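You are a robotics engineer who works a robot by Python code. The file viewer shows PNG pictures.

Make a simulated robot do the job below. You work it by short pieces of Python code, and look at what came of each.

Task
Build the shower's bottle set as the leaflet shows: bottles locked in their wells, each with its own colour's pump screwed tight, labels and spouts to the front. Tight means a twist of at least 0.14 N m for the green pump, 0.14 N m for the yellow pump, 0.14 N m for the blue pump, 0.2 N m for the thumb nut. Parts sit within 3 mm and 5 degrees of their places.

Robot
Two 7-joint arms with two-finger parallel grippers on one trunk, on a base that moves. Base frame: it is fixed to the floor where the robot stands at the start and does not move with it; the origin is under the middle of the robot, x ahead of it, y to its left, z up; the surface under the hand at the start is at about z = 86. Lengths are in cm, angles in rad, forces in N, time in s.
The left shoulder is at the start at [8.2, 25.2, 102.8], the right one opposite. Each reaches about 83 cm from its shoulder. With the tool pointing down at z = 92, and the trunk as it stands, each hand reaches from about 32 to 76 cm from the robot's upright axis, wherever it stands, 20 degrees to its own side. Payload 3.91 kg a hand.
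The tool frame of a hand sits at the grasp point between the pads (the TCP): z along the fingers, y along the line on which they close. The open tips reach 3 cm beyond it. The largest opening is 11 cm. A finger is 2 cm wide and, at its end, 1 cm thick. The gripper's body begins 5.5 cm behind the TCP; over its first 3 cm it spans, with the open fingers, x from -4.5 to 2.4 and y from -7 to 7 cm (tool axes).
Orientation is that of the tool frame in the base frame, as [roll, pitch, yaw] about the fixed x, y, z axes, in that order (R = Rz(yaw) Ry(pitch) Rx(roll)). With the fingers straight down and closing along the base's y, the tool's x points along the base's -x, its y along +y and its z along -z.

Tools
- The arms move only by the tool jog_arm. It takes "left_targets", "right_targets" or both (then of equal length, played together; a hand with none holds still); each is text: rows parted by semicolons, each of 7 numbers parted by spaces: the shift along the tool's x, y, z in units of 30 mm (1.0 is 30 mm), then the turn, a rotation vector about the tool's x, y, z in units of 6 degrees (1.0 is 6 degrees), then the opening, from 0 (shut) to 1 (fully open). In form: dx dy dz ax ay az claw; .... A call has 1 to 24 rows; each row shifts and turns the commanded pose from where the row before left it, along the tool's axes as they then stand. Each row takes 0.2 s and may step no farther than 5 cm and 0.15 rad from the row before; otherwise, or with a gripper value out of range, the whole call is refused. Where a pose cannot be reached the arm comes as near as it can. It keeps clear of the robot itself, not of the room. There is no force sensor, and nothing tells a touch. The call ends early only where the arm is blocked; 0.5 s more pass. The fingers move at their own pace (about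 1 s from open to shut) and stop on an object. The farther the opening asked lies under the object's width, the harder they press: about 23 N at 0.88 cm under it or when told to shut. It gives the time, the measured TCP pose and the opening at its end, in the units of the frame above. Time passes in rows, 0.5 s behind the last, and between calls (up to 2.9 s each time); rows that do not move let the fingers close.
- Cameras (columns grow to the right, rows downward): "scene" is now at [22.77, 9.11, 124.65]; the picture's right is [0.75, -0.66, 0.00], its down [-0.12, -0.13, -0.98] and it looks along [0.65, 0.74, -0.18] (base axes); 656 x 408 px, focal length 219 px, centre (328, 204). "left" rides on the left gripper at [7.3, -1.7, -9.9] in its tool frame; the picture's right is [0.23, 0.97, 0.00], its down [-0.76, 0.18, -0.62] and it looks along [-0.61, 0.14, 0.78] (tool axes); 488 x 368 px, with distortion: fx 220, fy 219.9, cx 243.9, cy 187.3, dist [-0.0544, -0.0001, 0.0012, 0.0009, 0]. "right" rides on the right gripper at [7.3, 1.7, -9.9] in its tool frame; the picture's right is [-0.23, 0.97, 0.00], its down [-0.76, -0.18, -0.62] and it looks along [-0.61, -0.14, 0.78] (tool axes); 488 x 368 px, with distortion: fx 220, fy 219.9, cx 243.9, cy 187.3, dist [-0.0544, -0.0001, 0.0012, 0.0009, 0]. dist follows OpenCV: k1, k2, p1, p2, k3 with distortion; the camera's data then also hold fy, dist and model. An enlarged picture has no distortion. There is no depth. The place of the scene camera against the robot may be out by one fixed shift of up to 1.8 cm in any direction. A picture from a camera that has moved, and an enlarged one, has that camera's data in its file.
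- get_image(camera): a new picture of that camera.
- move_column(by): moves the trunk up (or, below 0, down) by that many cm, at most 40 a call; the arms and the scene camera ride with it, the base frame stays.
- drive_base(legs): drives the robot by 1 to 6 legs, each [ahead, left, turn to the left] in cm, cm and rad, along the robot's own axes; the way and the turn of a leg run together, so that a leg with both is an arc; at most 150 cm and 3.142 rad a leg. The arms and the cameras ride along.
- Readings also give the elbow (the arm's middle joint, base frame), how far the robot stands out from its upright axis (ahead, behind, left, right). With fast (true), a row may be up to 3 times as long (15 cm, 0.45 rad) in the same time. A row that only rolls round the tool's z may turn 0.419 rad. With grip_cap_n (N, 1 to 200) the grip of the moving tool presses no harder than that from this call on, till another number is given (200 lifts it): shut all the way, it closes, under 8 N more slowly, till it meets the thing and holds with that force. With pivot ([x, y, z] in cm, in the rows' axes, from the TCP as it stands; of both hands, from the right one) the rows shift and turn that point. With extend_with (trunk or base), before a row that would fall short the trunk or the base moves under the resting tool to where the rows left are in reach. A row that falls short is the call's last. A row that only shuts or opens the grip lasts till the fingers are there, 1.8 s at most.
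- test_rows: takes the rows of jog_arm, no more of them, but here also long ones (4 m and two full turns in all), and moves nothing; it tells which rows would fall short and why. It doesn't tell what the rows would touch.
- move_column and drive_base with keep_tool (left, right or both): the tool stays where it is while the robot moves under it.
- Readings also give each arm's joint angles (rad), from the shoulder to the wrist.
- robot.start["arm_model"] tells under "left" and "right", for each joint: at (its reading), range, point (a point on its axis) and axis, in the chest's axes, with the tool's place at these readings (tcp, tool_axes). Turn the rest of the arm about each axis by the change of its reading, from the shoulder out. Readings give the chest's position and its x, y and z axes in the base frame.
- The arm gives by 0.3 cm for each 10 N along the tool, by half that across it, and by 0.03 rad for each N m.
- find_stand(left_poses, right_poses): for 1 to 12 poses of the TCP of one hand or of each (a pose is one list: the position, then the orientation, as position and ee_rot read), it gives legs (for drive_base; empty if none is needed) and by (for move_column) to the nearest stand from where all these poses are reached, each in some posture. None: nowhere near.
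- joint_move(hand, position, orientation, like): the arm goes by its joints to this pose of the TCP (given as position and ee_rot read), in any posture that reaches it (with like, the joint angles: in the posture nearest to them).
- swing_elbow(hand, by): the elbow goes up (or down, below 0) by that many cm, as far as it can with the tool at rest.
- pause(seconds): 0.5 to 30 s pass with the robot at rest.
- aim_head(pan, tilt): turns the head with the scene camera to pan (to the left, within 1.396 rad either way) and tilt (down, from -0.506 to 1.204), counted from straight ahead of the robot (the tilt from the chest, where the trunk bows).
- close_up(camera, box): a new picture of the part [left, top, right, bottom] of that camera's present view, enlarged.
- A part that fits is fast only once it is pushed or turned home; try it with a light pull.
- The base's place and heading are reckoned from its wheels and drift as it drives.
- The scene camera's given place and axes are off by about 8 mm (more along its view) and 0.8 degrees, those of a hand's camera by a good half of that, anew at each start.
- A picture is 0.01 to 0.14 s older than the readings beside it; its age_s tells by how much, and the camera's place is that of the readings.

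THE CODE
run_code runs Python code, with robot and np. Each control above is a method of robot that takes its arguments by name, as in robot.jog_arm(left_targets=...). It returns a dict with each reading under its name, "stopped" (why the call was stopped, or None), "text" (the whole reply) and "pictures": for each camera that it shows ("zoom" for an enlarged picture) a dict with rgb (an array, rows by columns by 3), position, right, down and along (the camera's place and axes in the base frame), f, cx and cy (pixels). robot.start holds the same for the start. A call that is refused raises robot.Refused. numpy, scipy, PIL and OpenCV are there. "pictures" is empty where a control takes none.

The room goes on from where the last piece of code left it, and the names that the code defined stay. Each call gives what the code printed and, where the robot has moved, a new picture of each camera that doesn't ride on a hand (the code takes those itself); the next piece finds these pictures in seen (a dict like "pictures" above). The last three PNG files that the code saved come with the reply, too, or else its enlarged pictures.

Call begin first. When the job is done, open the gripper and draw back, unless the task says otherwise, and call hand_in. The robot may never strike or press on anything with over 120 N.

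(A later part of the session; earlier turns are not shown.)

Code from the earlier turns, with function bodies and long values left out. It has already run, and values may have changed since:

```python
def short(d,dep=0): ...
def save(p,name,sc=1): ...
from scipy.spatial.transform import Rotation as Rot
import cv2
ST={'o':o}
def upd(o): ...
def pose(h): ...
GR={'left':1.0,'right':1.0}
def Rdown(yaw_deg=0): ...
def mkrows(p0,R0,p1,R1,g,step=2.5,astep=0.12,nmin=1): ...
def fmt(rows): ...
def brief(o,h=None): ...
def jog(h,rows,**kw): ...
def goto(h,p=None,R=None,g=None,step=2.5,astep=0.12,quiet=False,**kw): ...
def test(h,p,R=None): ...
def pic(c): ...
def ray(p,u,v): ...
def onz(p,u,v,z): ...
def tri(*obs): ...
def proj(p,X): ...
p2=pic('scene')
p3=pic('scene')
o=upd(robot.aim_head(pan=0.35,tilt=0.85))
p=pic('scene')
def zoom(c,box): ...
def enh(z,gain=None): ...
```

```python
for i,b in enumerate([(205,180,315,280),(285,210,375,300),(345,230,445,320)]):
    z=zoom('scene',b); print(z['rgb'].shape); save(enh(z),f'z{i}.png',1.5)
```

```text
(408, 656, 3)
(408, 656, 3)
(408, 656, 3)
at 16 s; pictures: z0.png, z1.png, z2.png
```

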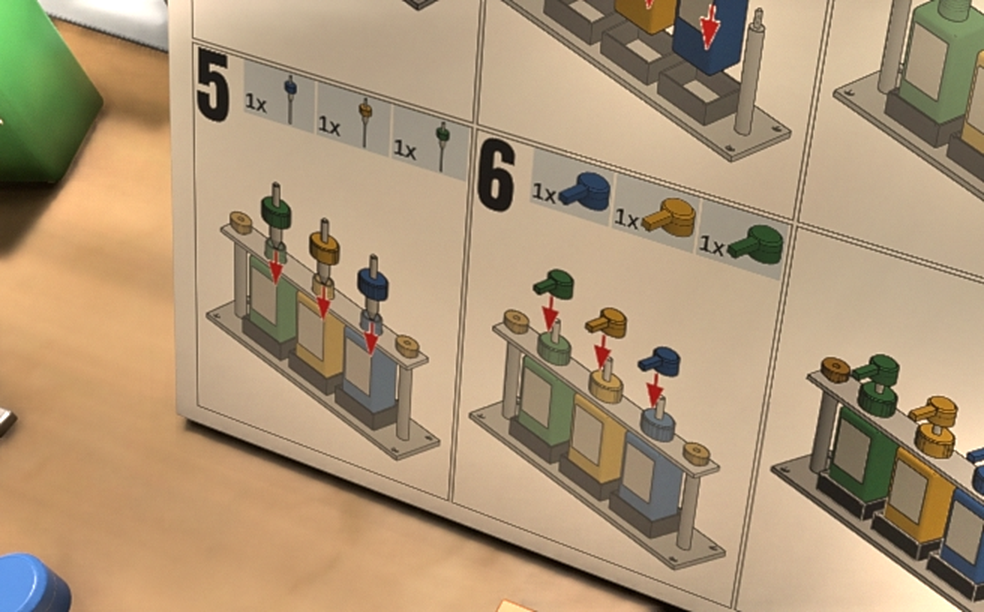

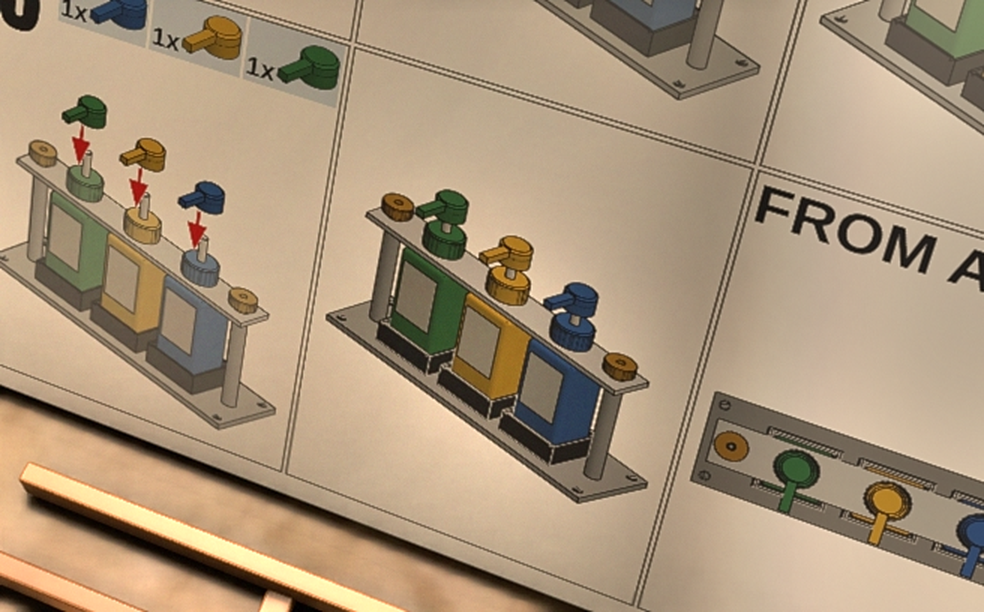

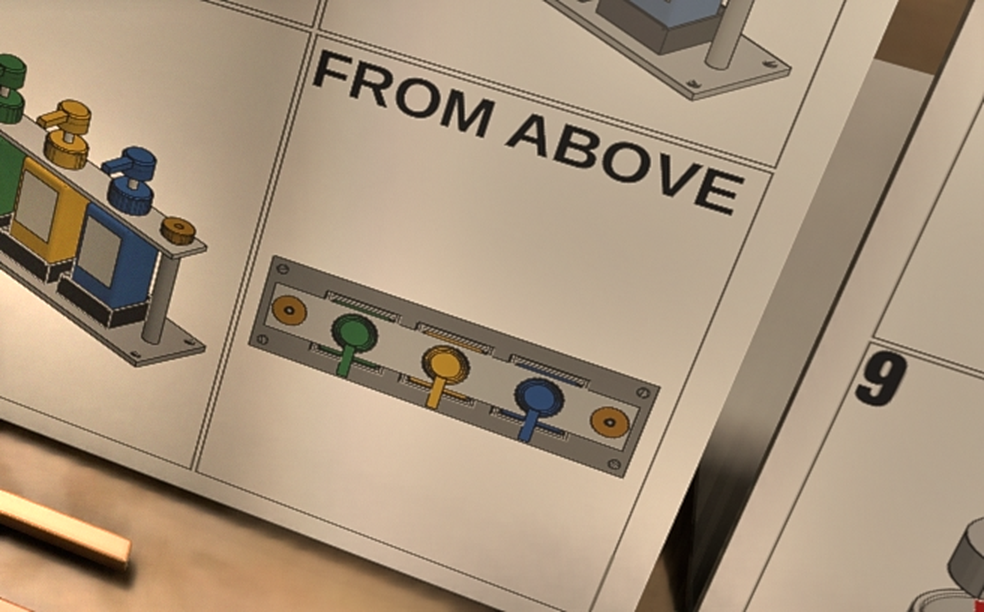

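```python
S1=p
print('blue spout',onz(S1,181,278,87),'nut',onz(S1,298,340,87),'table corner',onz(S1,25,259,86), 'rack corners',onz(S1,53,240,86.5),onz(S1,148,283,86.5),onz(S1,181,247,86.5),onz(S1,91,213,86.5))
o=upd(robot.aim_head(pan=1.39,tilt=0.6)); print(o['head pan, tilt'],o.get('cut short'))
p2=pic('scene'); save(p2,'s2.png',1.5)
o=upd(robot.aim_head(pan=-1.39,tilt=0.6)); print(o['head pan, tilt'],o.get('cut short'))
p3=pic('scene'); save(p3,'s3.png',1.5)
o=upd(robot.aim_head(pan=0.2,tilt=0.9)); print(o['head pan, tilt'],o.get('cut short'))
```

```text
blue spout [27.26605434 35.28889918 87.        ] nut [25.69747817 10.13221936 87.        ] table corner [19.52772345 69.37081237 86.        ] rack corners [24.4533301  68.27861378 86.5       ] [24.43915609 40.80118676 86.5       ] [32.65748766 40.82288858 86.5       ] [32.52667132 68.18957784 86.5       ]
[1.389, 0.6] None
[-1.389, 0.6] None
[0.201, 0.901] None
at 22 s; pictures: scene, s2.png, s3.png
```

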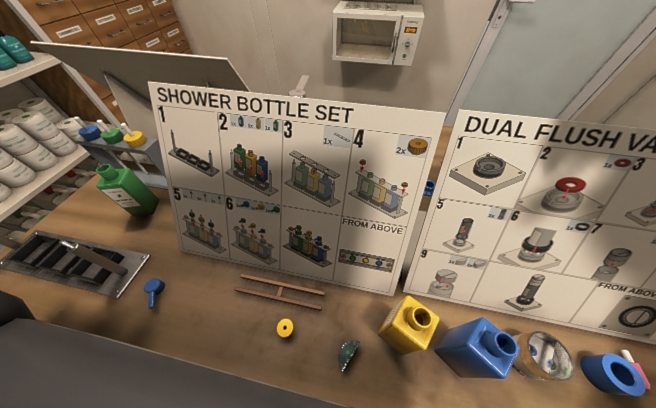

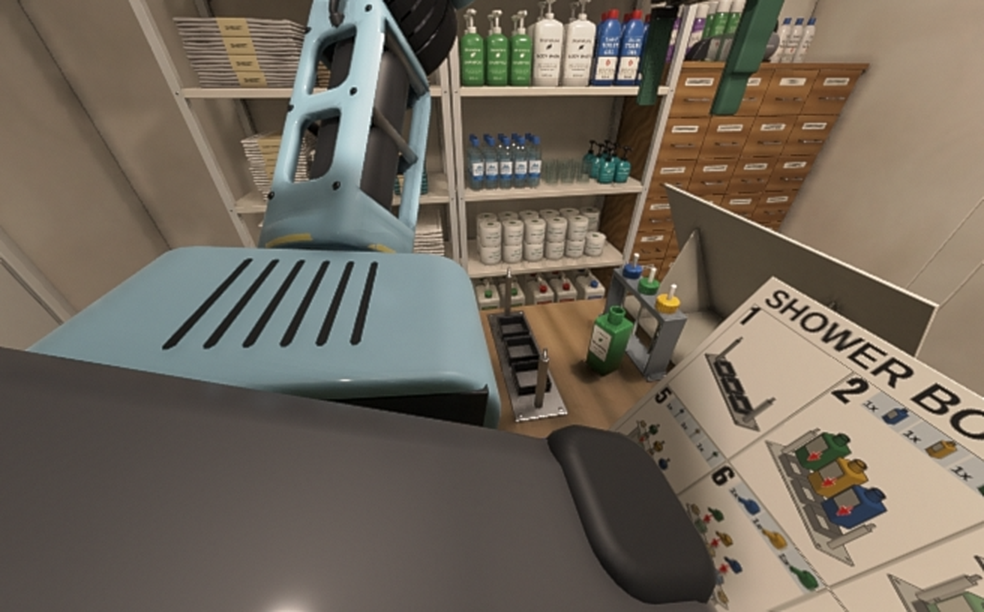

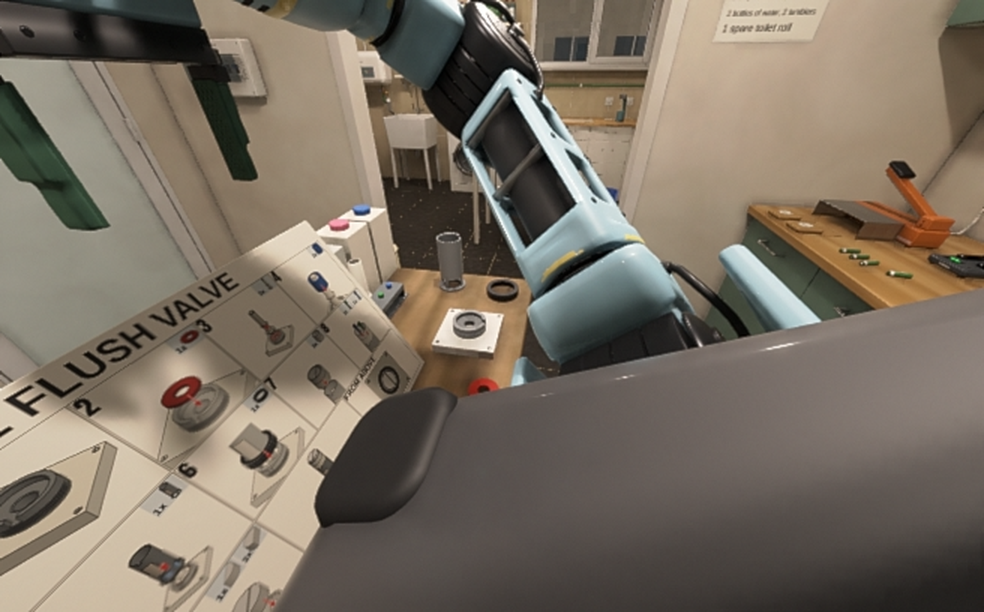

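```python
print('bench',onz(p3,500,137,90),onz(p3,583,203,90))
o=upd(robot.move_column(by=12)); brief(o); print(o['chest position'],o['chest axes'],o['trunk travel left (down, up)'])
o=upd(robot.aim_head(pan=0.0,tilt=0.55))
p=pic('scene'); save(p,'s1.png',2); print(p['position'])
save(pic('left'),'l.png',2); save(pic('right'),'r.png',2)
```

```text
bench [ -62.34672304 -155.19955558   90.        ] [-57.29655029 -84.06881814  90.        ]
left [39.62, 45.77, 141.76] [-3.137, -0.002, -3.14] w 10.98 q [-0.173, 2.382, 0.569, 1.196, 2.276, -1.913, 0.12] el [10.84, 47.18, 148.56]
right [42.48, -30.1, 136.75] [3.137, -0.009, 3.135] w 11.02 q [2.405, 0.792, -1.667, 1.466, 2.042, -2.009, 0.764] el [20.69, -46.86, 141.54]
[-1.12, 0.05, 125.89] [[0.9892, 0.0, -0.1465], [0.0, 1.0, 0.0], [0.1465, 0.0, 0.9892]] [-50.9, 0.5]
[1.3050e+01 2.0000e-02 1.4467e+02]
at 26 s; pictures: scene, s1.png, l.png, r.png
```

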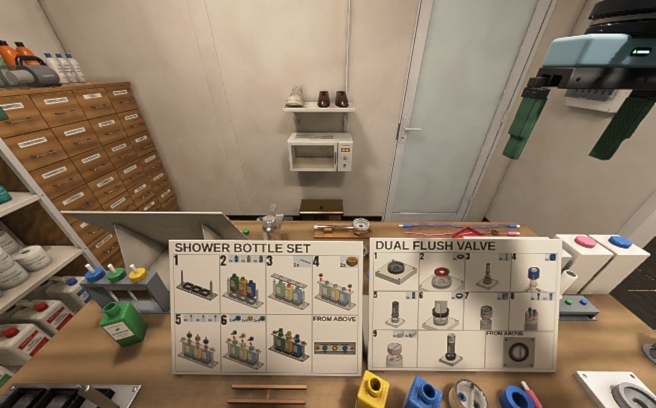

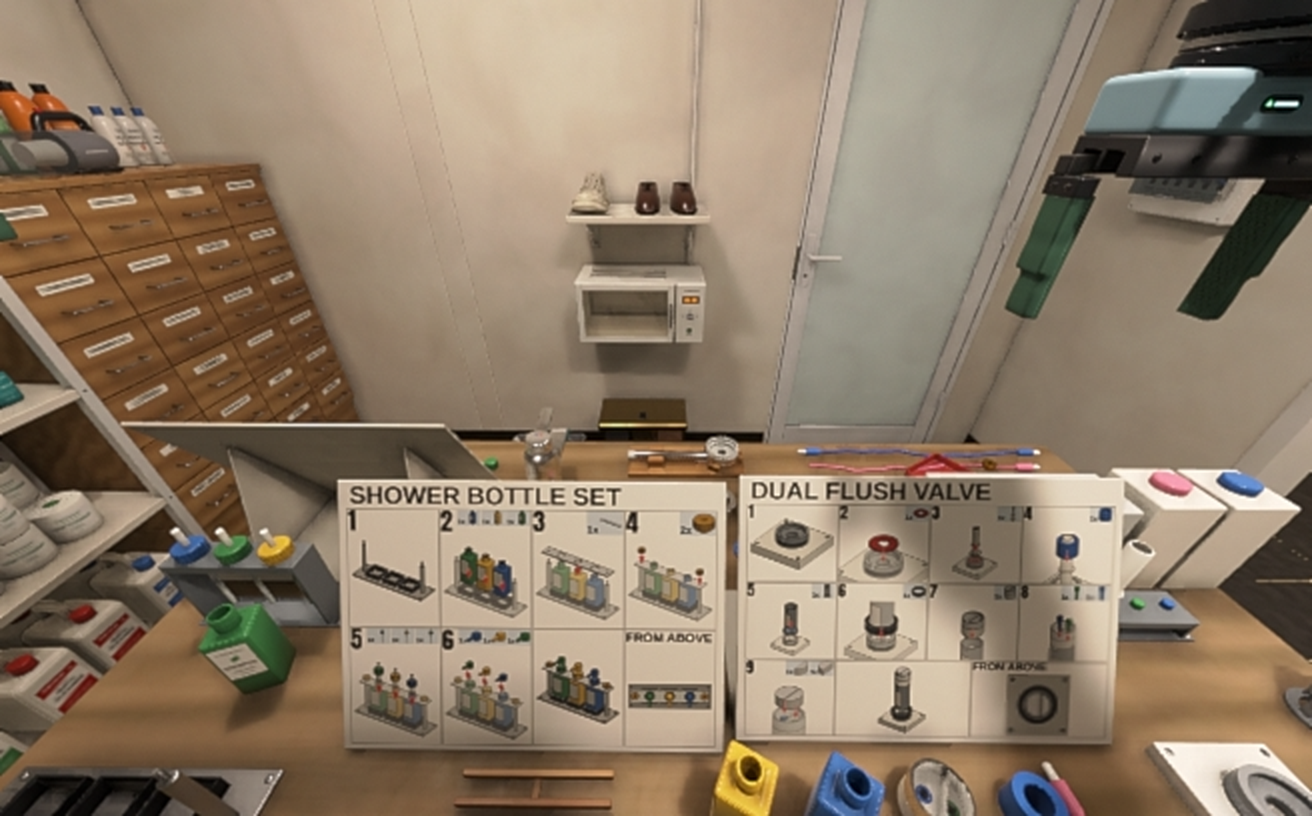

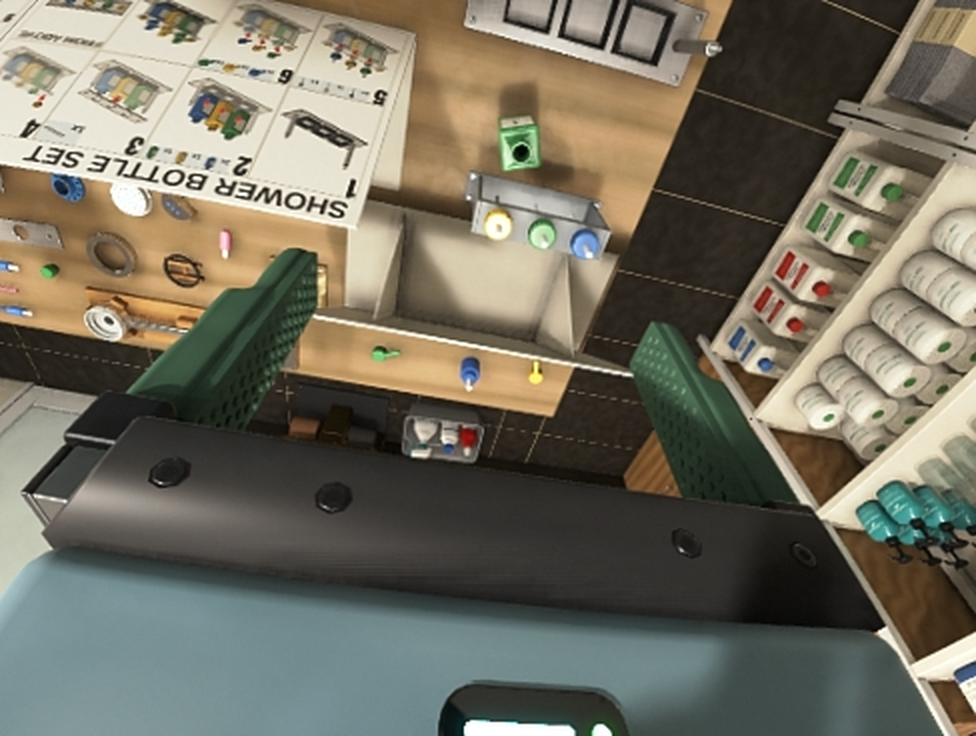

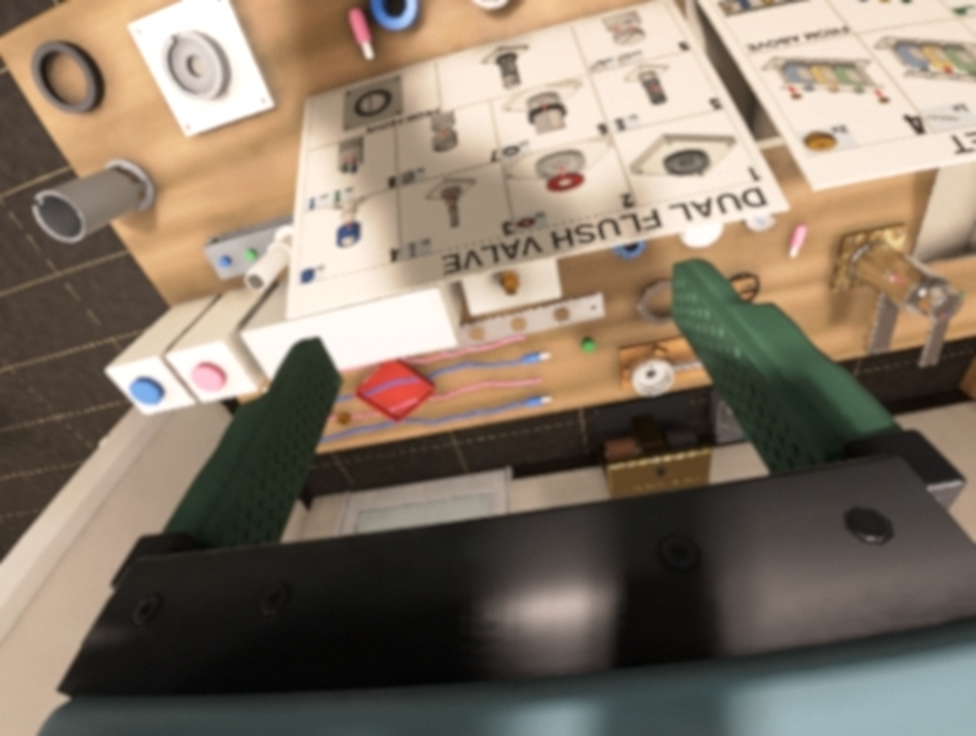

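```python
L1=pic('left');R1=pic('right');S2=p
print('green spout',onz(L1,191,177,87),'yellow spout',onz(L1,268,186,87),'far corner',onz(L1,277,207,86),'bar',onz(R1,300,152,86.5),onz(R1,232,166,86.5),'nut?',onz(R1,171,209,87),onz(R1,254,141,88), 'far edge',onz(R1,160,226,86),onz(R1,330,197,86))
save(zoom('left',(160,150,290,220)),'z0.png',2)
save(zoom('left',(0,70,170,180)),'z1.png',2)
save(zoom('right',(140,120,330,240)),'z2.png',2)
```

```text
green spout [82.05185658 36.07668046 87.        ] yellow spout [79.66367159 64.6366157  87.        ] far corner [90.1170396  71.81514103 86.        ] bar [ 71.67408174 -19.07541484  86.5       ] [ 71.68575148 -41.04032557  86.5       ] nut? [ 84.41012776 -68.48791048  87.        ] [ 63.91199245 -32.15427577  88.        ] far edge [ 93.13219731 -77.89967254  86.        ] [93.4961862 -9.6829436 86.       ]
at 26 s; pictures: z0.png, z1.png, z2.png
```

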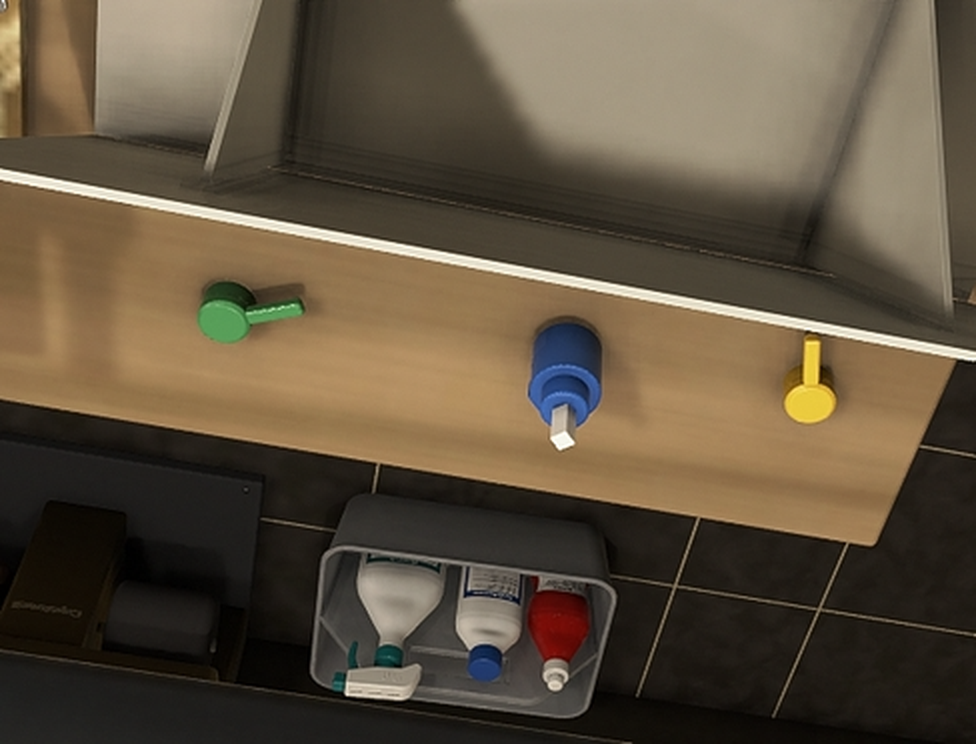

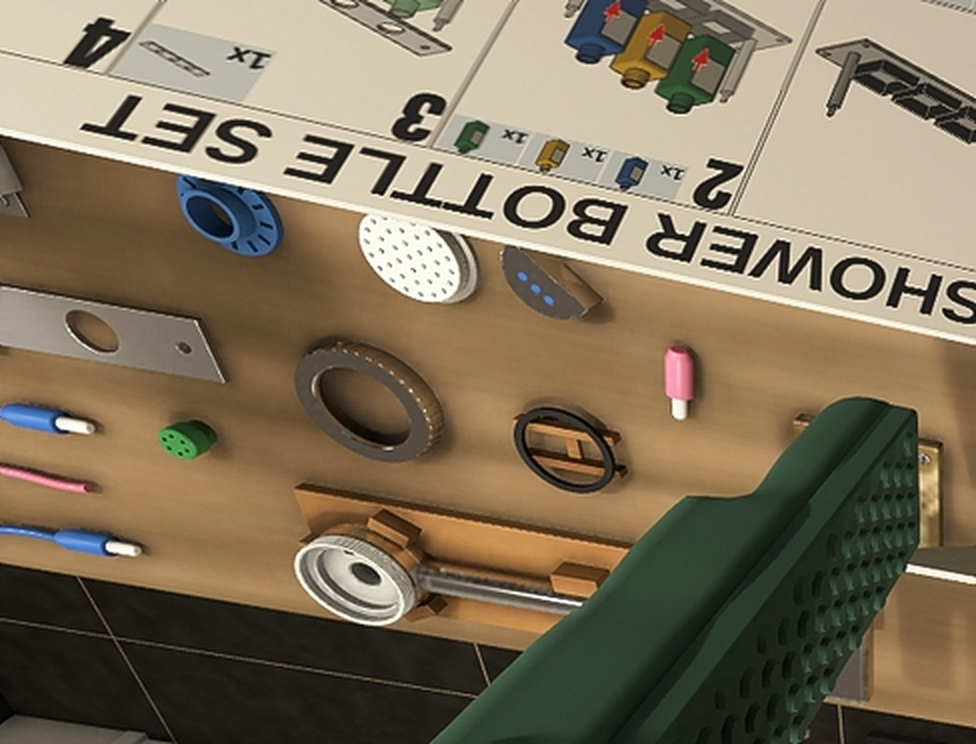

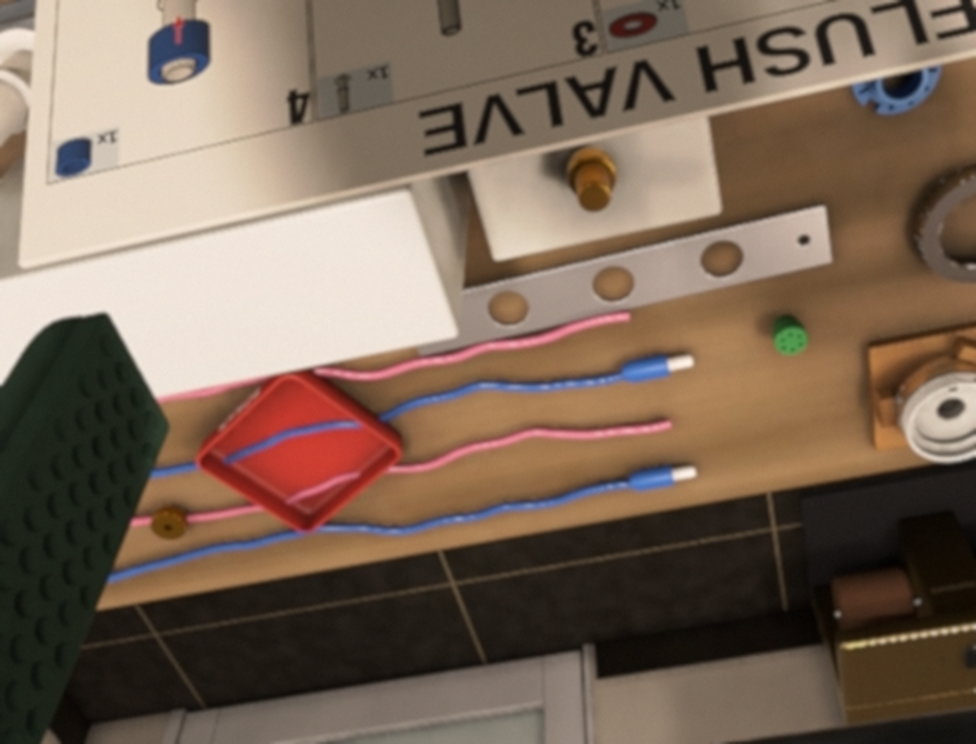

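```python
print('shelf foot',onz(L1,418,57,0),onz(L1,350,172,0),'wall foot',onz(L1,290,228,0),onz(S2,380,219,0),onz(S2,487,218,0),'bucket',onz(L1,222,207,0))
print('machine',onz(R1,302,208,0),onz(R1,357,200,0),'door',onz(R1,255,235,0))
o=upd(robot.aim_head(pan=1.0,tilt=0.6)); A=pic('scene'); save(A,'s1.png',2)
o=upd(robot.aim_head(pan=-1.1,tilt=0.6)); B=pic('scene'); save(B,'s2.png',2)
print(o['stands out'])
```

```text
shelf foot [ 23.45975875 153.68990193   0.        ] [113.15753634 155.23953071   0.        ] wall foot [191.50819521 130.6053564    0.        ] [216.11201464 -58.84639938   0.        ] [ 218.22635454 -181.6817843     0.        ] bucket [177.88159522  56.84790492   0.        ]
machine [184.05674376  -8.66152191   0.        ] [186.14297891  41.04749203   0.        ] door [211.20216817 -58.64492843   0.        ]
[47.5, 28.0, 54.7, 53.8]
at 30 s; pictures: scene, s1.png, s2.png
```

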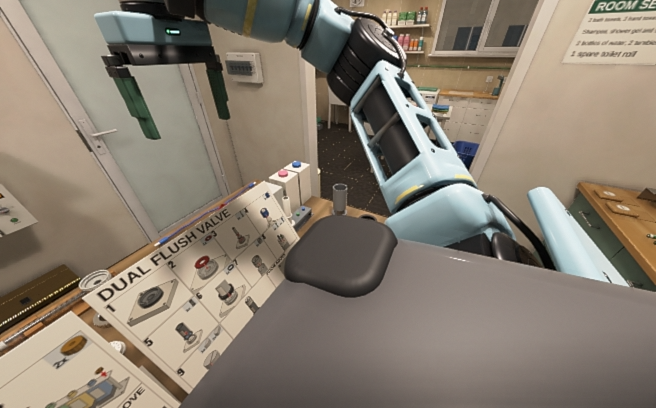

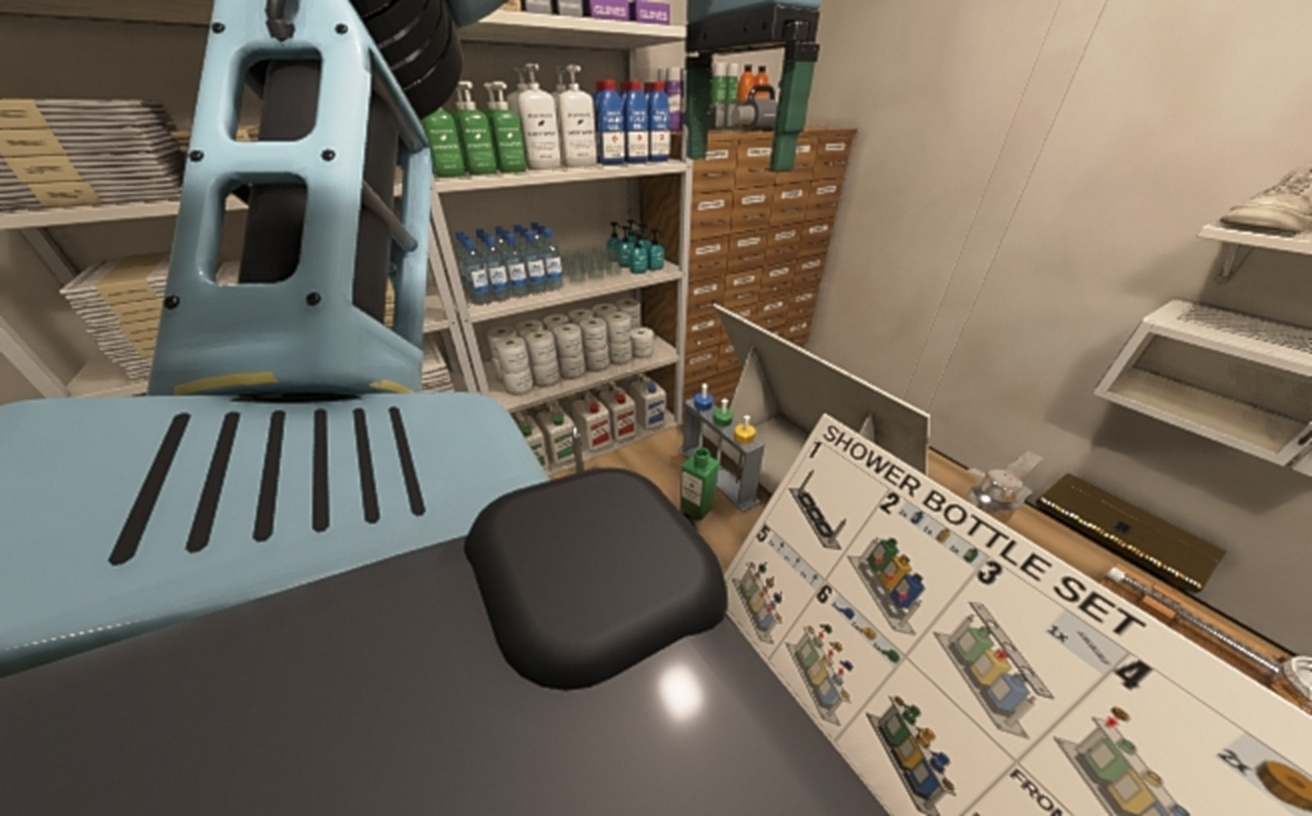

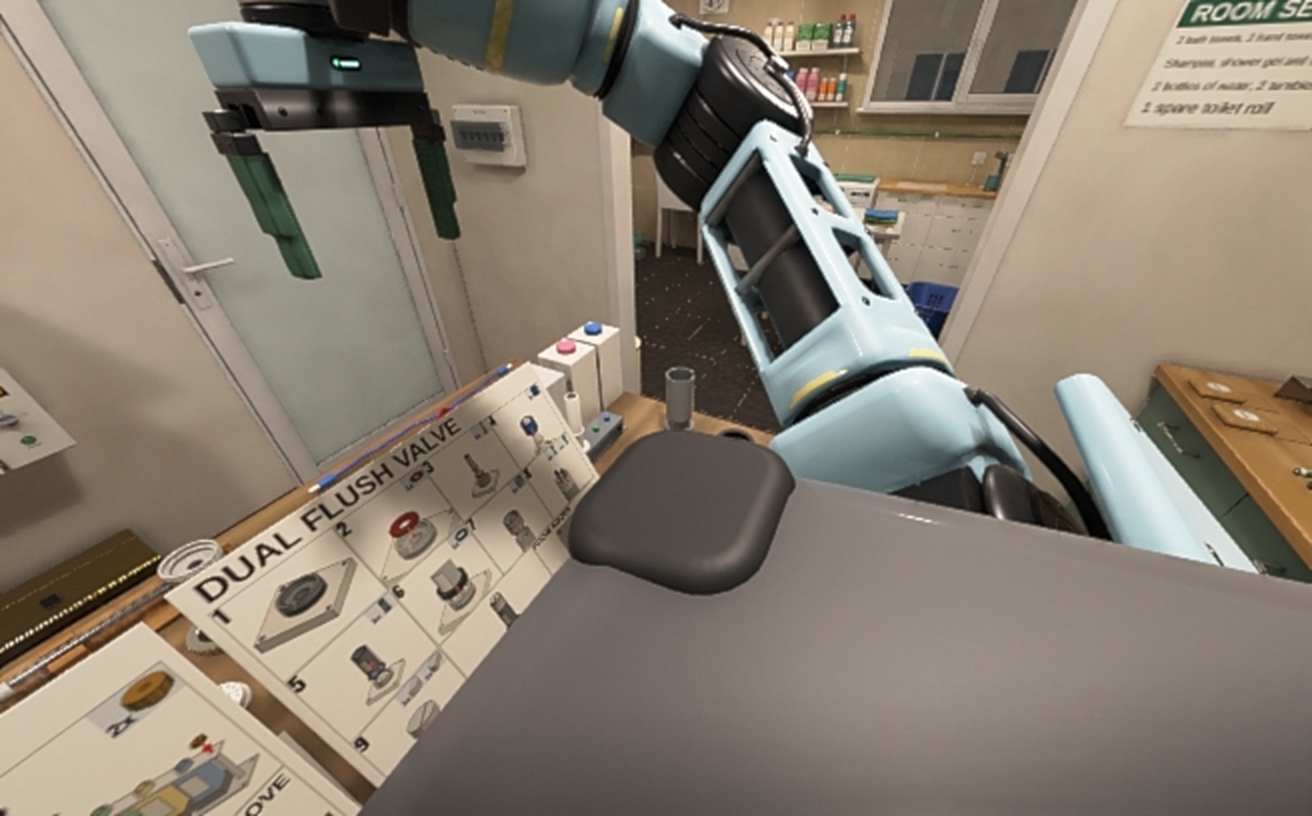

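```python
def roll(h,deg,g=None,step=20,dz=0.0,**kw):
    # turn about tool z by deg; dz cm along tool z in all
    if g is None:g=GR[h]
    n=int(np.ceil(abs(deg)/step))
    return jog(h,[[0,0,dz/3/n,0,0,deg/n/6,g]]*n,**kw)
test('left',[30,52,140],Rdown(150))
o=goto('left',[30,52,140],Rdown(150),step=3,astep=0.14)
L2=pic('left'); save(L2,'l.png',2)
```

```text
every row is in reach
left [29.88, 51.94, 140.07] [-3.139, -0.001, -0.519] w 10.98 q [0.269, 2.419, -0.016, 1.459, 2.405, -1.768, 2.536] el [0.61, 47.31, 150.99]
EXTRA ["left joints allow a turn about the tool's z of: [5.76, -0.524]"]
at 34 s; pictures: scene, l.png
```

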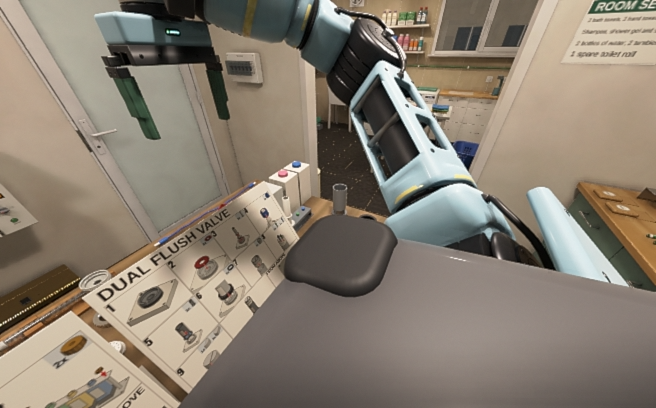

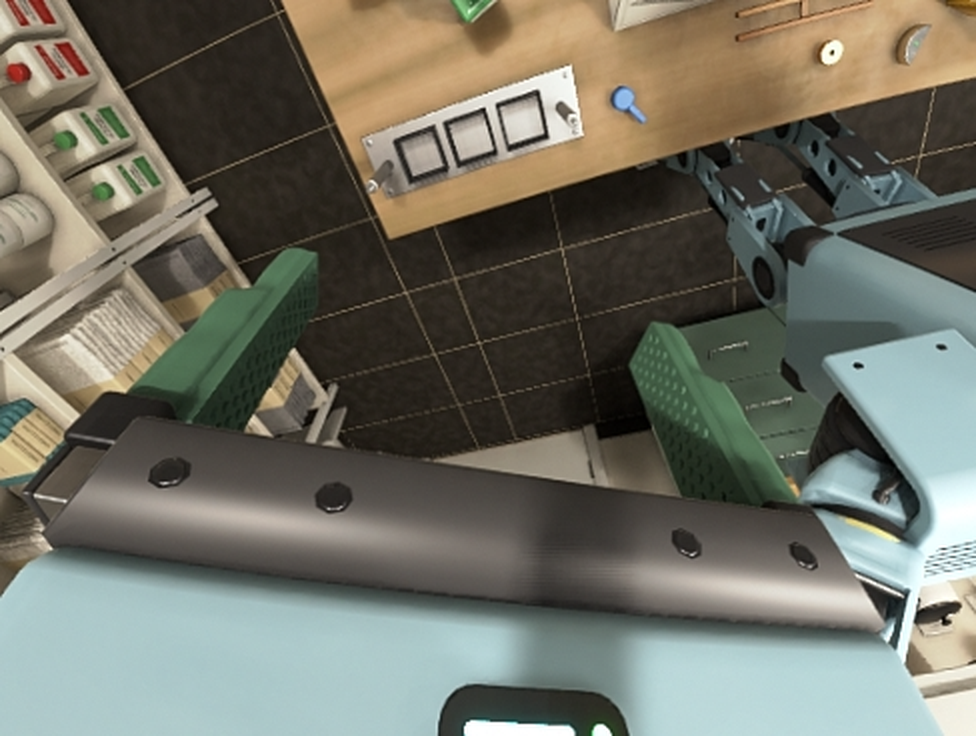

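```python
print('bench foot',onz(L2,345,163,0),onz(L2,385,153,0),'wall',onz(L2,298,213,0),onz(L2,225,225,0),'shelf',onz(L2,165,193,0),onz(L2,103,98,0))
print('table corner',onz(L2,195,119,86),onz(L2,487,39,86))
print('rack',onz(L2,181,68,86.5),onz(L2,193,99,86.5),onz(L2,291,67,86.5),onz(L2,286,32,86.5))
z0=zoom('left',(170,15,330,125)); save(z0,'z0.png',2)
z1=zoom('left',(390,0,470,50)); save(z1,'z1.png',2)
```

```text
bench foot [-76.24455651  -1.94546985   0.        ] [-75.52042789 -33.26102456   0.        ] wall [-122.21107994   42.6382828     0.        ] [-118.25066159  115.68652502    0.        ] shelf [-63.17157899 153.1218012    0.        ] [ 24.11431035 152.8926839    0.        ]
table corner [17.67270015 70.70617321 86.        ] [ 17.9641432  -10.73081542  86.        ]
rack [31.69670974 68.41208879 86.5       ] [23.3783269  68.69136662 86.5       ] [23.67254457 40.8759588  86.5       ] [31.73396581 40.70292905 86.5       ]
at 34 s; pictures: z0.png, z1.png
```

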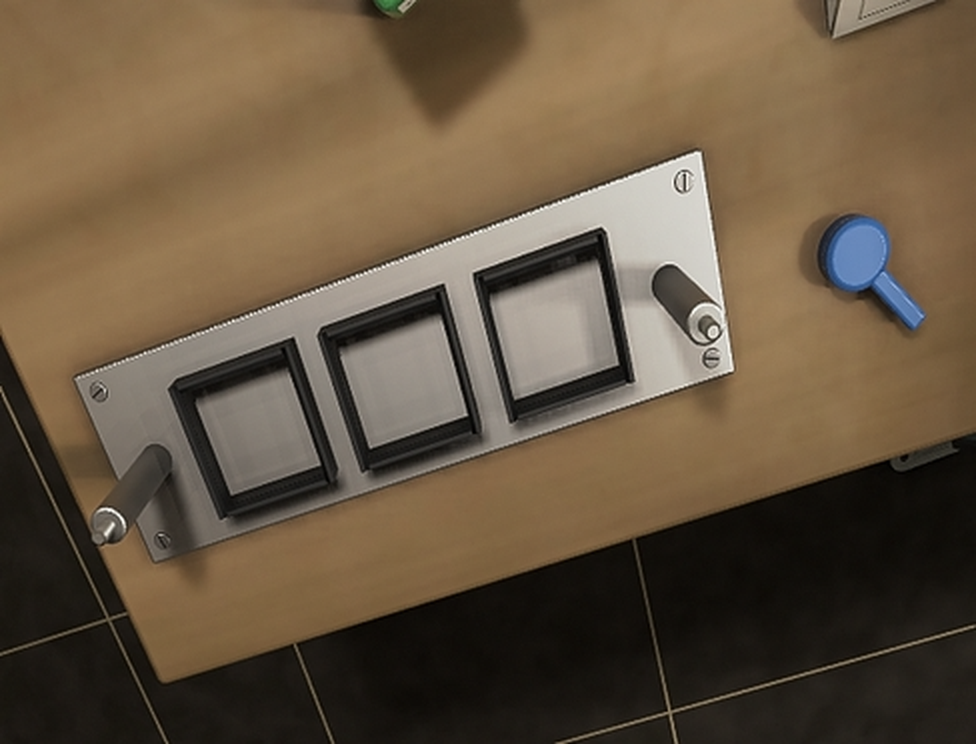

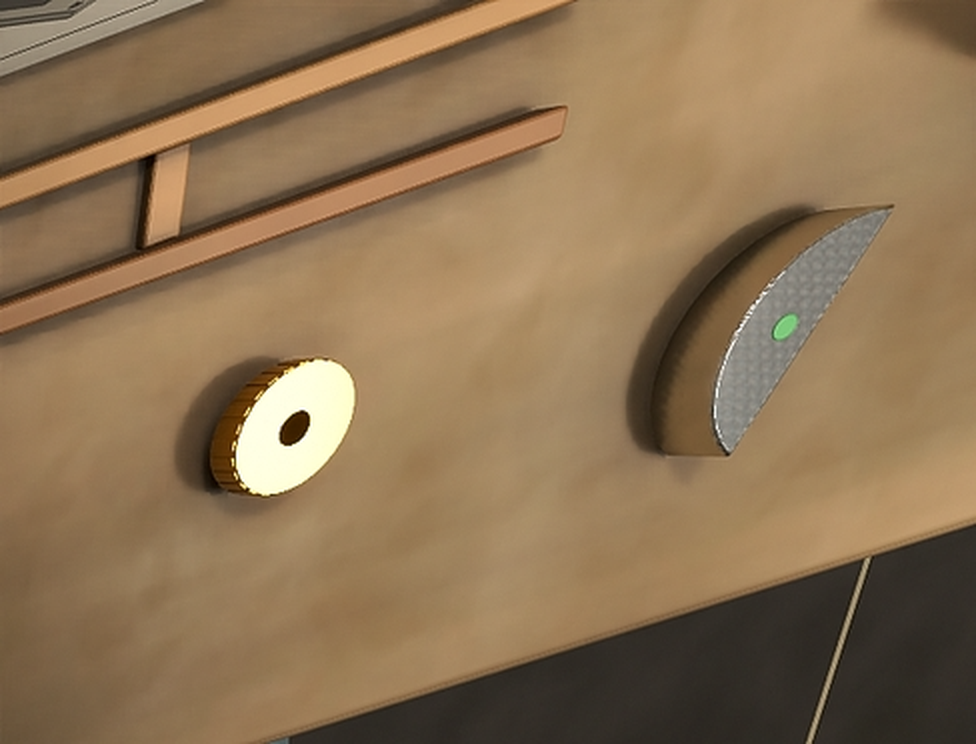

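```python
o=goto('left',[36,42,138],Rdown(0),step=3,astep=0.14)
def P(p,R): return [float(v) for v in p]+[float(v) for v in Rot.from_matrix(R).as_euler('xyz')]
poses=[P([27.5,61,96],Rdown(90)),P([27.5,61,115],Rdown(90)),P([28,-3,96],Rdown(0)),P([28,-13,96],Rdown(0)),P([28,-13,112],Rdown(0)),P([41.6,50,96],Rdown(90)),P([50,55,117],Rdown(0))]
print(robot.find_stand(left_poses=poses)['text'])
print(robot.find_stand(left_poses=poses[:2]+poses[5:])['text'])
```

```text
left [36.3, 42.05, 138.02] [3.138, -0.008, 3.135] w 10.98 q [-0.105, 2.241, 0.646, 1.532, 2.236, -1.866, 0.36] el [8.49, 50.07, 146.39]
EXTRA ["left joints allow a turn about the tool's z of: [3.491, -2.793]"]
legs: [[7.5, 0.0, 0.0]]
by: 0.0
legs: [[7.5, 7.5, 0.0]]
by: 0.0
at 38 s; pictures: scene
```

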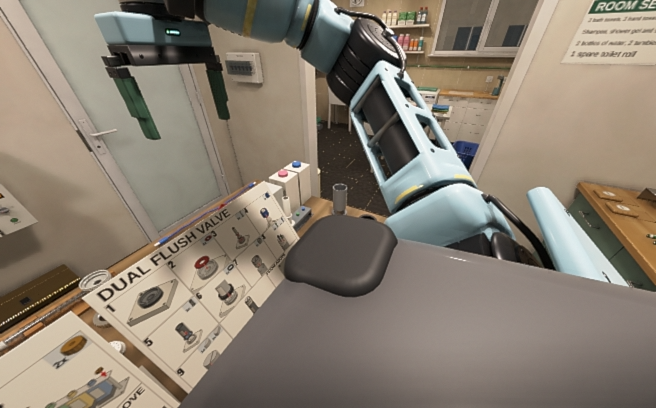

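```python
from scipy.optimize import least_squares
AM=robot.start['arm_model']
def fk(h,q):
    m=AM[h];R=np.eye(3);t=np.zeros(3);pts=[]
    for i in range(7):
        a=np.array(m['axis'][i]);a/=np.linalg.norm(a);c=np.array(m['point'][i])
        pts.append(R@c+t)
        Ri=Rot.from_rotvec(a*(q[i]-m['at'][i])).as_matrix()
        t=t+R@(c-Ri@c);R=R@Ri
    return R@np.array(m['tcp'])+t,R@np.array(m['tool_axes']).T,pts
def chest(o=None):
    o=o or ST['o']; return np.array(o['chest position']),np.array(o['chest axes']).T
c,C=chest();pp,RR,_=fk('left',ST['o']['left_joint angles']);print(c+C@pp,pose('left')[0],Rot.from_matrix(C@RR).as_euler('xyz'))
def chest_at(base,hh):
    hs=[0,10,22];x=np.interp(hh,hs,[6.52,4.89,-1.12]);z=np.interp(hh,hs,[103.89,113.52,125.89]);pt=np.interp(hh,hs,[.5967,.485,.147])
    Rz=Rot.from_euler('z',base[2]).as_matrix()
    return np.array([base[0],base[1],0])+Rz@np.array([x,0,z]),Rz@Rot.from_euler('y',pt).as_matrix()
def ik(h,p,R,cC,q0,w=0.02):
    c,C=cC;pl=C.T@(np.array(p)-c);Rl=C.T@R
    rg=np.array(AM[h]['range']);mid=rg.mean(1);hw=(rg[:,1]-rg[:,0])/2
    def f(q):
        a,B,_=fk(h,q)
        return np.r_[(a-pl),30*Rot.from_matrix(Rl.T@B).as_rotvec(),w*5*((q-mid)/hw)**5]
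    s=least_squares(f,np.clip(q0,rg[:,0]+1e-3,rg[:,1]-1e-3),bounds=(rg[:,0],rg[:,1]))
    return s.x,np.linalg.norm(s.fun[:6]),np.min(np.minimum(s.x-rg[:,0],rg[:,1]-s.x)[:6])
q0=np.array(ST['o']['left_joint angles'])
tg=[([27.5,65,101],0),([27.5,61,116],0),([27.5,44,101],0),([41.6,50,96],0),([50,58,118],0),([28,-3,96],0),([28,-13,96],0),([28,-13,114],0),([25,10,88],0)]
for base in ([-10,15,0],[-15,25,0],[-18,35,0]):
  for hh in (0,10,16,22):
    print(base,hh,[ '%.1f/%.2f'%ik('left',p,Rdown(y),chest_at(base,hh),q0)[1:] for p,y in tg])
```

```text
[ 36.1443644   42.05492487 138.02218721] [ 36.3   42.05 138.02] [ 3.13944686 -0.00637956  3.13538665]
[-10, 15, 0] 0 ['0.0/0.46', '0.0/0.19', '0.0/0.30', '0.0/0.37', '1.9/0.00', '23.8/0.00', '32.5/0.00', '33.3/0.00', '12.7/0.00']
[-10, 15, 0] 10 ['0.0/0.54', '0.0/0.39', '0.0/0.22', '0.0/0.37', '0.0/0.07', '23.8/0.00', '32.5/0.00', '32.8/0.00', '12.8/0.00']
[-10, 15, 0] 16 ['0.0/0.60', '0.0/0.48', '0.0/0.29', '0.0/0.25', '0.0/0.05', '24.5/0.00', '33.3/0.00', '32.8/0.00', '15.0/0.00']
[-10, 15, 0] 22 ['0.0/0.62', '0.0/0.55', '0.0/0.28', '0.0/0.04', '0.0/0.00', '27.4/0.00', '35.9/0.00', '33.0/0.00', '19.6/0.00']
[-15, 25, 0] 0 ['0.0/0.46', '0.0/0.20', '0.0/0.20', '0.0/0.14', '5.9/0.00', '32.8/0.00', '41.5/0.00', '42.5/0.00', '21.2/0.00']
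[-15, 25, 0] 10 ['0.0/0.51', '0.0/0.37', '0.0/0.21', '0.0/0.12', '3.2/0.00', '32.8/0.00', '41.6/0.00', '41.9/0.00', '21.5/0.00']
[-15, 25, 0] 16 ['0.0/0.52', '0.0/0.41', '0.0/0.14', '0.0/0.02', '3.6/0.00', '33.7/0.00', '42.6/0.00', '42.0/0.00', '23.7/0.00']
[-15, 25, 0] 22 ['0.0/0.36', '0.0/0.39', '0.0/0.04', '4.3/0.00', '4.9/0.00', '36.6/0.00', '45.3/0.00', '42.5/0.00', '28.1/0.00']
[-18, 35, 0] 0 ['0.0/0.36', '0.0/0.14', '2.5/0.00', '3.3/0.00', '10.7/0.00', '41.8/0.00', '50.7/0.00', '51.6/0.00', '30.1/0.00']
[-18, 35, 0] 10 ['0.0/0.40', '0.0/0.24', '2.1/0.00', '3.4/0.00', '8.3/0.00', '41.9/0.00', '50.8/0.00', '51.1/0.00', '30.4/0.00']
[-18, 35, 0] 16 ['0.0/0.31', '0.0/0.24', '2.8/0.00', '5.7/0.00', '8.7/0.00', '42.9/0.00', '51.9/0.00', '51.2/0.00', '32.6/0.00']
[-18, 35, 0] 22 ['0.0/0.18', '0.0/0.19', '6.0/0.00', '10.9/0.00', '10.0/0.00', '45.8/0.00', '54.6/0.00', '51.8/0.00', '36.8/0.00']
at 38 s; pictures: none, as the robot has not moved
```

```python
rng=np.random.default_rng(0)
def iks(h,p,R,cC,n=25):
    rg=np.array(AM[h]['range']);out=[]
    for i in range(n):
        q,e,m=ik(h,p,R,cC,rng.uniform(rg[:,0],rg[:,1]))
        if e<0.3 and not any(np.abs(q-o[0]).max()<0.3 for o in out): out.append((q,e,m))
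    return out
cC=chest_at([-15,25,0],10)
for q,e,m in iks('left',[27.5,50,101],Rdown(0),cC): print(q.round(2),round(m,2),(cC[0]+cC[1]@fk('left',q)[2][3]).round(1))
```

```text
[-0.45  2.22  1.04  2.12 -1.25  1.39 -2.08] 0.35 [ 10.3  75.2 124.6]
[ 2.37  0.99 -1.71  2.12 -1.35  1.59 -2.02] 0.39 [ 11.5  76.4 118.7]
[ 2.37  0.99 -1.71  2.12  1.79 -1.59  1.12] 0.39 [ 11.5  76.4 118.7]
[-0.45  2.22  1.05  2.12  1.89 -1.39  1.07] 0.35 [ 10.3  75.2 124.6]
at 38 s; pictures: none, as the robot has not moved
```

```python
qB=np.array([2.37,0.99,-1.71,2.12,1.79,-1.59,1.12])
for base in ([-10,15,0],[-15,15,0],[-15,25,0],[-18,35,0]):
  for hh in (0,10,16,22):
    print(base,hh,[ '%.1f/%.2f'%ik('left',p,Rdown(y),chest_at(base,hh),qB)[1:] for p,y in tg])
cC=chest_at([-12,15,0],10)
for p,y in tg:
    q,e,m=ik('left',p,Rdown(y),cC,qB);print(p,q.round(2),(cC[0]+cC[1]@fk('left',q)[2][3]).round(1))
```

```text
[-10, 15, 0] 0 ['1.2/0.00', '8.7/0.00', '0.0/0.15', '0.0/0.27', '0.4/0.00', '0.0/0.11', '5.6/0.00', '7.4/0.00', '0.0/0.49']
[-10, 15, 0] 10 ['0.0/0.54', '1.6/0.00', '0.0/0.22', '0.0/0.46', '0.0/0.14', '0.0/0.11', '5.6/0.00', '6.3/0.00', '0.0/0.48']
[-10, 15, 0] 16 ['0.0/0.41', '0.0/0.08', '0.0/0.29', '0.0/0.56', '0.0/0.25', '0.0/0.10', '5.8/0.00', '6.2/0.00', '0.0/0.49']
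[-10, 15, 0] 22 ['0.0/0.57', '0.0/0.26', '0.0/0.42', '0.0/0.64', '0.0/0.33', '0.0/0.08', '6.5/0.00', '6.3/0.00', '0.0/0.48']
[-15, 15, 0] 0 ['0.0/0.00', '6.4/0.00', '0.0/0.18', '0.0/0.30', '3.9/0.00', '0.0/0.09', '6.2/0.00', '8.6/0.00', '0.0/0.51']
[-15, 15, 0] 10 ['0.0/0.25', '0.0/0.00', '0.0/0.38', '0.0/0.48', '1.2/0.09', '0.0/0.10', '6.1/0.00', '7.2/0.00', '0.0/0.49']
[-15, 15, 0] 16 ['0.0/0.43', '0.0/0.16', '0.0/0.48', '0.0/0.56', '1.7/0.15', '0.0/0.07', '6.7/0.00', '7.2/0.00', '0.0/0.49']
[-15, 15, 0] 22 ['0.0/0.57', '0.0/0.32', '0.0/0.58', '0.0/0.63', '2.8/0.15', '0.0/0.00', '7.7/0.00', '7.5/0.00', '0.0/0.46']
[-15, 25, 0] 0 ['0.0/0.07', '3.4/0.00', '0.0/0.27', '0.0/0.34', '2.2/0.00', '6.2/0.00', '14.5/0.00', '16.4/0.00', '0.0/0.21']
[-15, 25, 0] 10 ['0.0/0.30', '0.0/0.06', '0.0/0.41', '0.0/0.50', '0.0/0.13', '6.1/0.00', '14.5/0.00', '15.3/0.00', '0.0/0.20']
[-15, 25, 0] 16 ['0.0/0.46', '0.0/0.24', '0.0/0.50', '0.0/0.58', '0.0/0.18', '6.7/0.00', '14.9/0.00', '15.3/0.00', '0.0/0.18']
[-15, 25, 0] 22 ['0.0/0.57', '0.0/0.38', '0.0/0.60', '0.0/0.63', '1.1/0.15', '7.7/0.00', '15.8/0.00', '15.6/0.00', '0.0/0.13']
[-18, 35, 0] 0 ['0.0/0.19', '0.0/0.00', '0.0/0.32', '0.0/0.38', '4.1/0.02', '15.0/0.00', '23.3/0.00', '25.1/0.00', '3.4/0.00']
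[-18, 35, 0] 10 ['0.0/0.39', '0.0/0.18', '0.0/0.50', '0.0/0.51', '1.5/0.10', '14.9/0.00', '23.3/0.00', '24.1/0.00', '3.7/0.00']
[-18, 35, 0] 16 ['0.0/0.51', '0.0/0.34', '0.0/0.58', '0.0/0.57', '2.1/0.15', '15.5/0.00', '23.9/0.00', '24.2/0.00', '4.6/0.00']
[-18, 35, 0] 22 ['0.0/0.59', '0.0/0.45', '0.0/0.61', '0.0/0.61', '3.3/0.15', '16.6/0.00', '24.8/0.00', '24.5/0.00', '6.3/0.00']
[27.5, 65, 101] [ 2.11  1.54 -1.4   1.91  1.65 -1.78  0.38] [ -1.4  73.4 113.3]
[27.5, 61, 116] [ 2.97  1.31 -1.95  1.79  1.91 -2.01  0.51] [  2.4  71.7 120.7]
[27.5, 44, 101] [ 2.37  1.15 -1.68  2.22  1.78 -1.64  1.07] [ 10.2  69.4 117.4]
[41.6, 50, 96] [ 2.23  0.98 -1.74  1.64  1.67 -1.54  0.65] [ 15.4  66.2 115.7]
[50, 58, 118] [ 2.59  0.54 -1.99  0.58  1.93 -1.88 -0.01] [ 21.1  55.  126.7]
[28, -3, 96] [ 2.19 -0.29 -1.63  1.3   1.72 -1.51  1.58] [ 25.4  27.7 116.5]
[28, -13, 96] [ 2.13 -0.4  -1.57  1.16  1.63 -1.47  1.56] [ 24.   24.4 114.6]
[28, -13, 114] [ 2.61 -0.4  -1.57  1.01  2.11 -1.54  1.44] [ 19.7  24.4 128.1]
[25, 10, 88] [ 2.08  0.09 -1.76  1.86  1.54 -1.39  1.77] [ 28.1  40.2 112.7]
at 38 s; pictures: none, as the robot has not moved
```

```python
o=upd(robot.aim_head(pan=0.3,tilt=0.75))
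o=upd(robot.drive_base(legs=[[-12,0,0],[0,25,0]])); print(o['text'])
q,e,m=ik('left',[30,62,128],Rdown(0),chest(),qB); print(q.round(2),e,m)
```

```text
time: 43.6
left_position: [24.33, 65.84, 138.12]
left_ee_rot: [3.138, -0.007, 3.134]
left_grip_width: 10.98
left_joint angles: [-0.105, 2.241, 0.646, 1.532, 2.238, -1.866, 0.363]
left_elbow: [-3.49, 74.31, 146.31]
right_position: [30.05, -6.22, 136.92]
right_ee_rot: [3.135, -0.005, 3.133]
right_grip_width: 11.02
right_joint angles: [2.407, 0.792, -1.667, 1.466, 2.042, -2.009, 0.764]
right_elbow: [8.52, -23.07, 141.63]
trunk travel left (down, up): [-51.0, 0.5]
robot x, y, heading: [-12.0, 24.19, -0.005]
stands out: [47.4, 28.0, 57.7, 54.0]
chest position: [-13.33, 23.74, 125.86]
chest axes: [[0.9898, -0.0018, -0.1421], [0.0019, 1.0, 0.0009], [0.1421, -0.0012, 0.9898]]
head pan, tilt: [0.3, 0.749]
[ 2.49  1.02 -1.99  1.63  1.98 -1.81  0.58] 0.0003434045322268064 0.20035834314983725
at 44 s; pictures: scene
```

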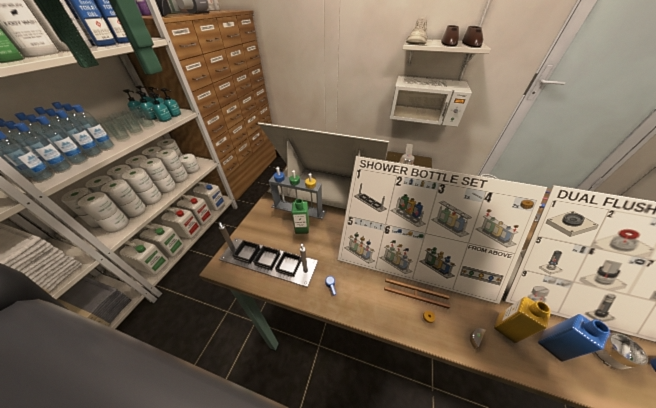

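```python
def jm(h,p,R,like=None):
    kw=dict(hand=h,position=[float(v) for v in p],orientation=[float(v) for v in Rot.from_matrix(R).as_euler('xyz')])
    if like is not None: kw['like']=[float(v) for v in like]
    o=upd(robot.joint_move(**kw)); brief(o,h); return o
q,e,m=ik('left',[22,62,130],Rdown(0),chest(),qB); print(q.round(2),e,m)
o=jm('left',[22,62,130],Rdown(0),q)
print(o['trunk travel left (down, up)'])
```

```text
[ 2.62  1.18 -1.94  1.88  2.04 -1.93  0.72] 0.0006242206542558328 0.07807733472915457
left [21.96, 62.03, 130.04] [3.141, -0.002, -3.139] w 10.98 q [2.578, 1.18, -1.908, 1.878, 2.033, -1.932, 0.731] el [-0.99, 78.65, 136.78]
[-51.0, 0.5]
at 50 s; pictures: scene
```

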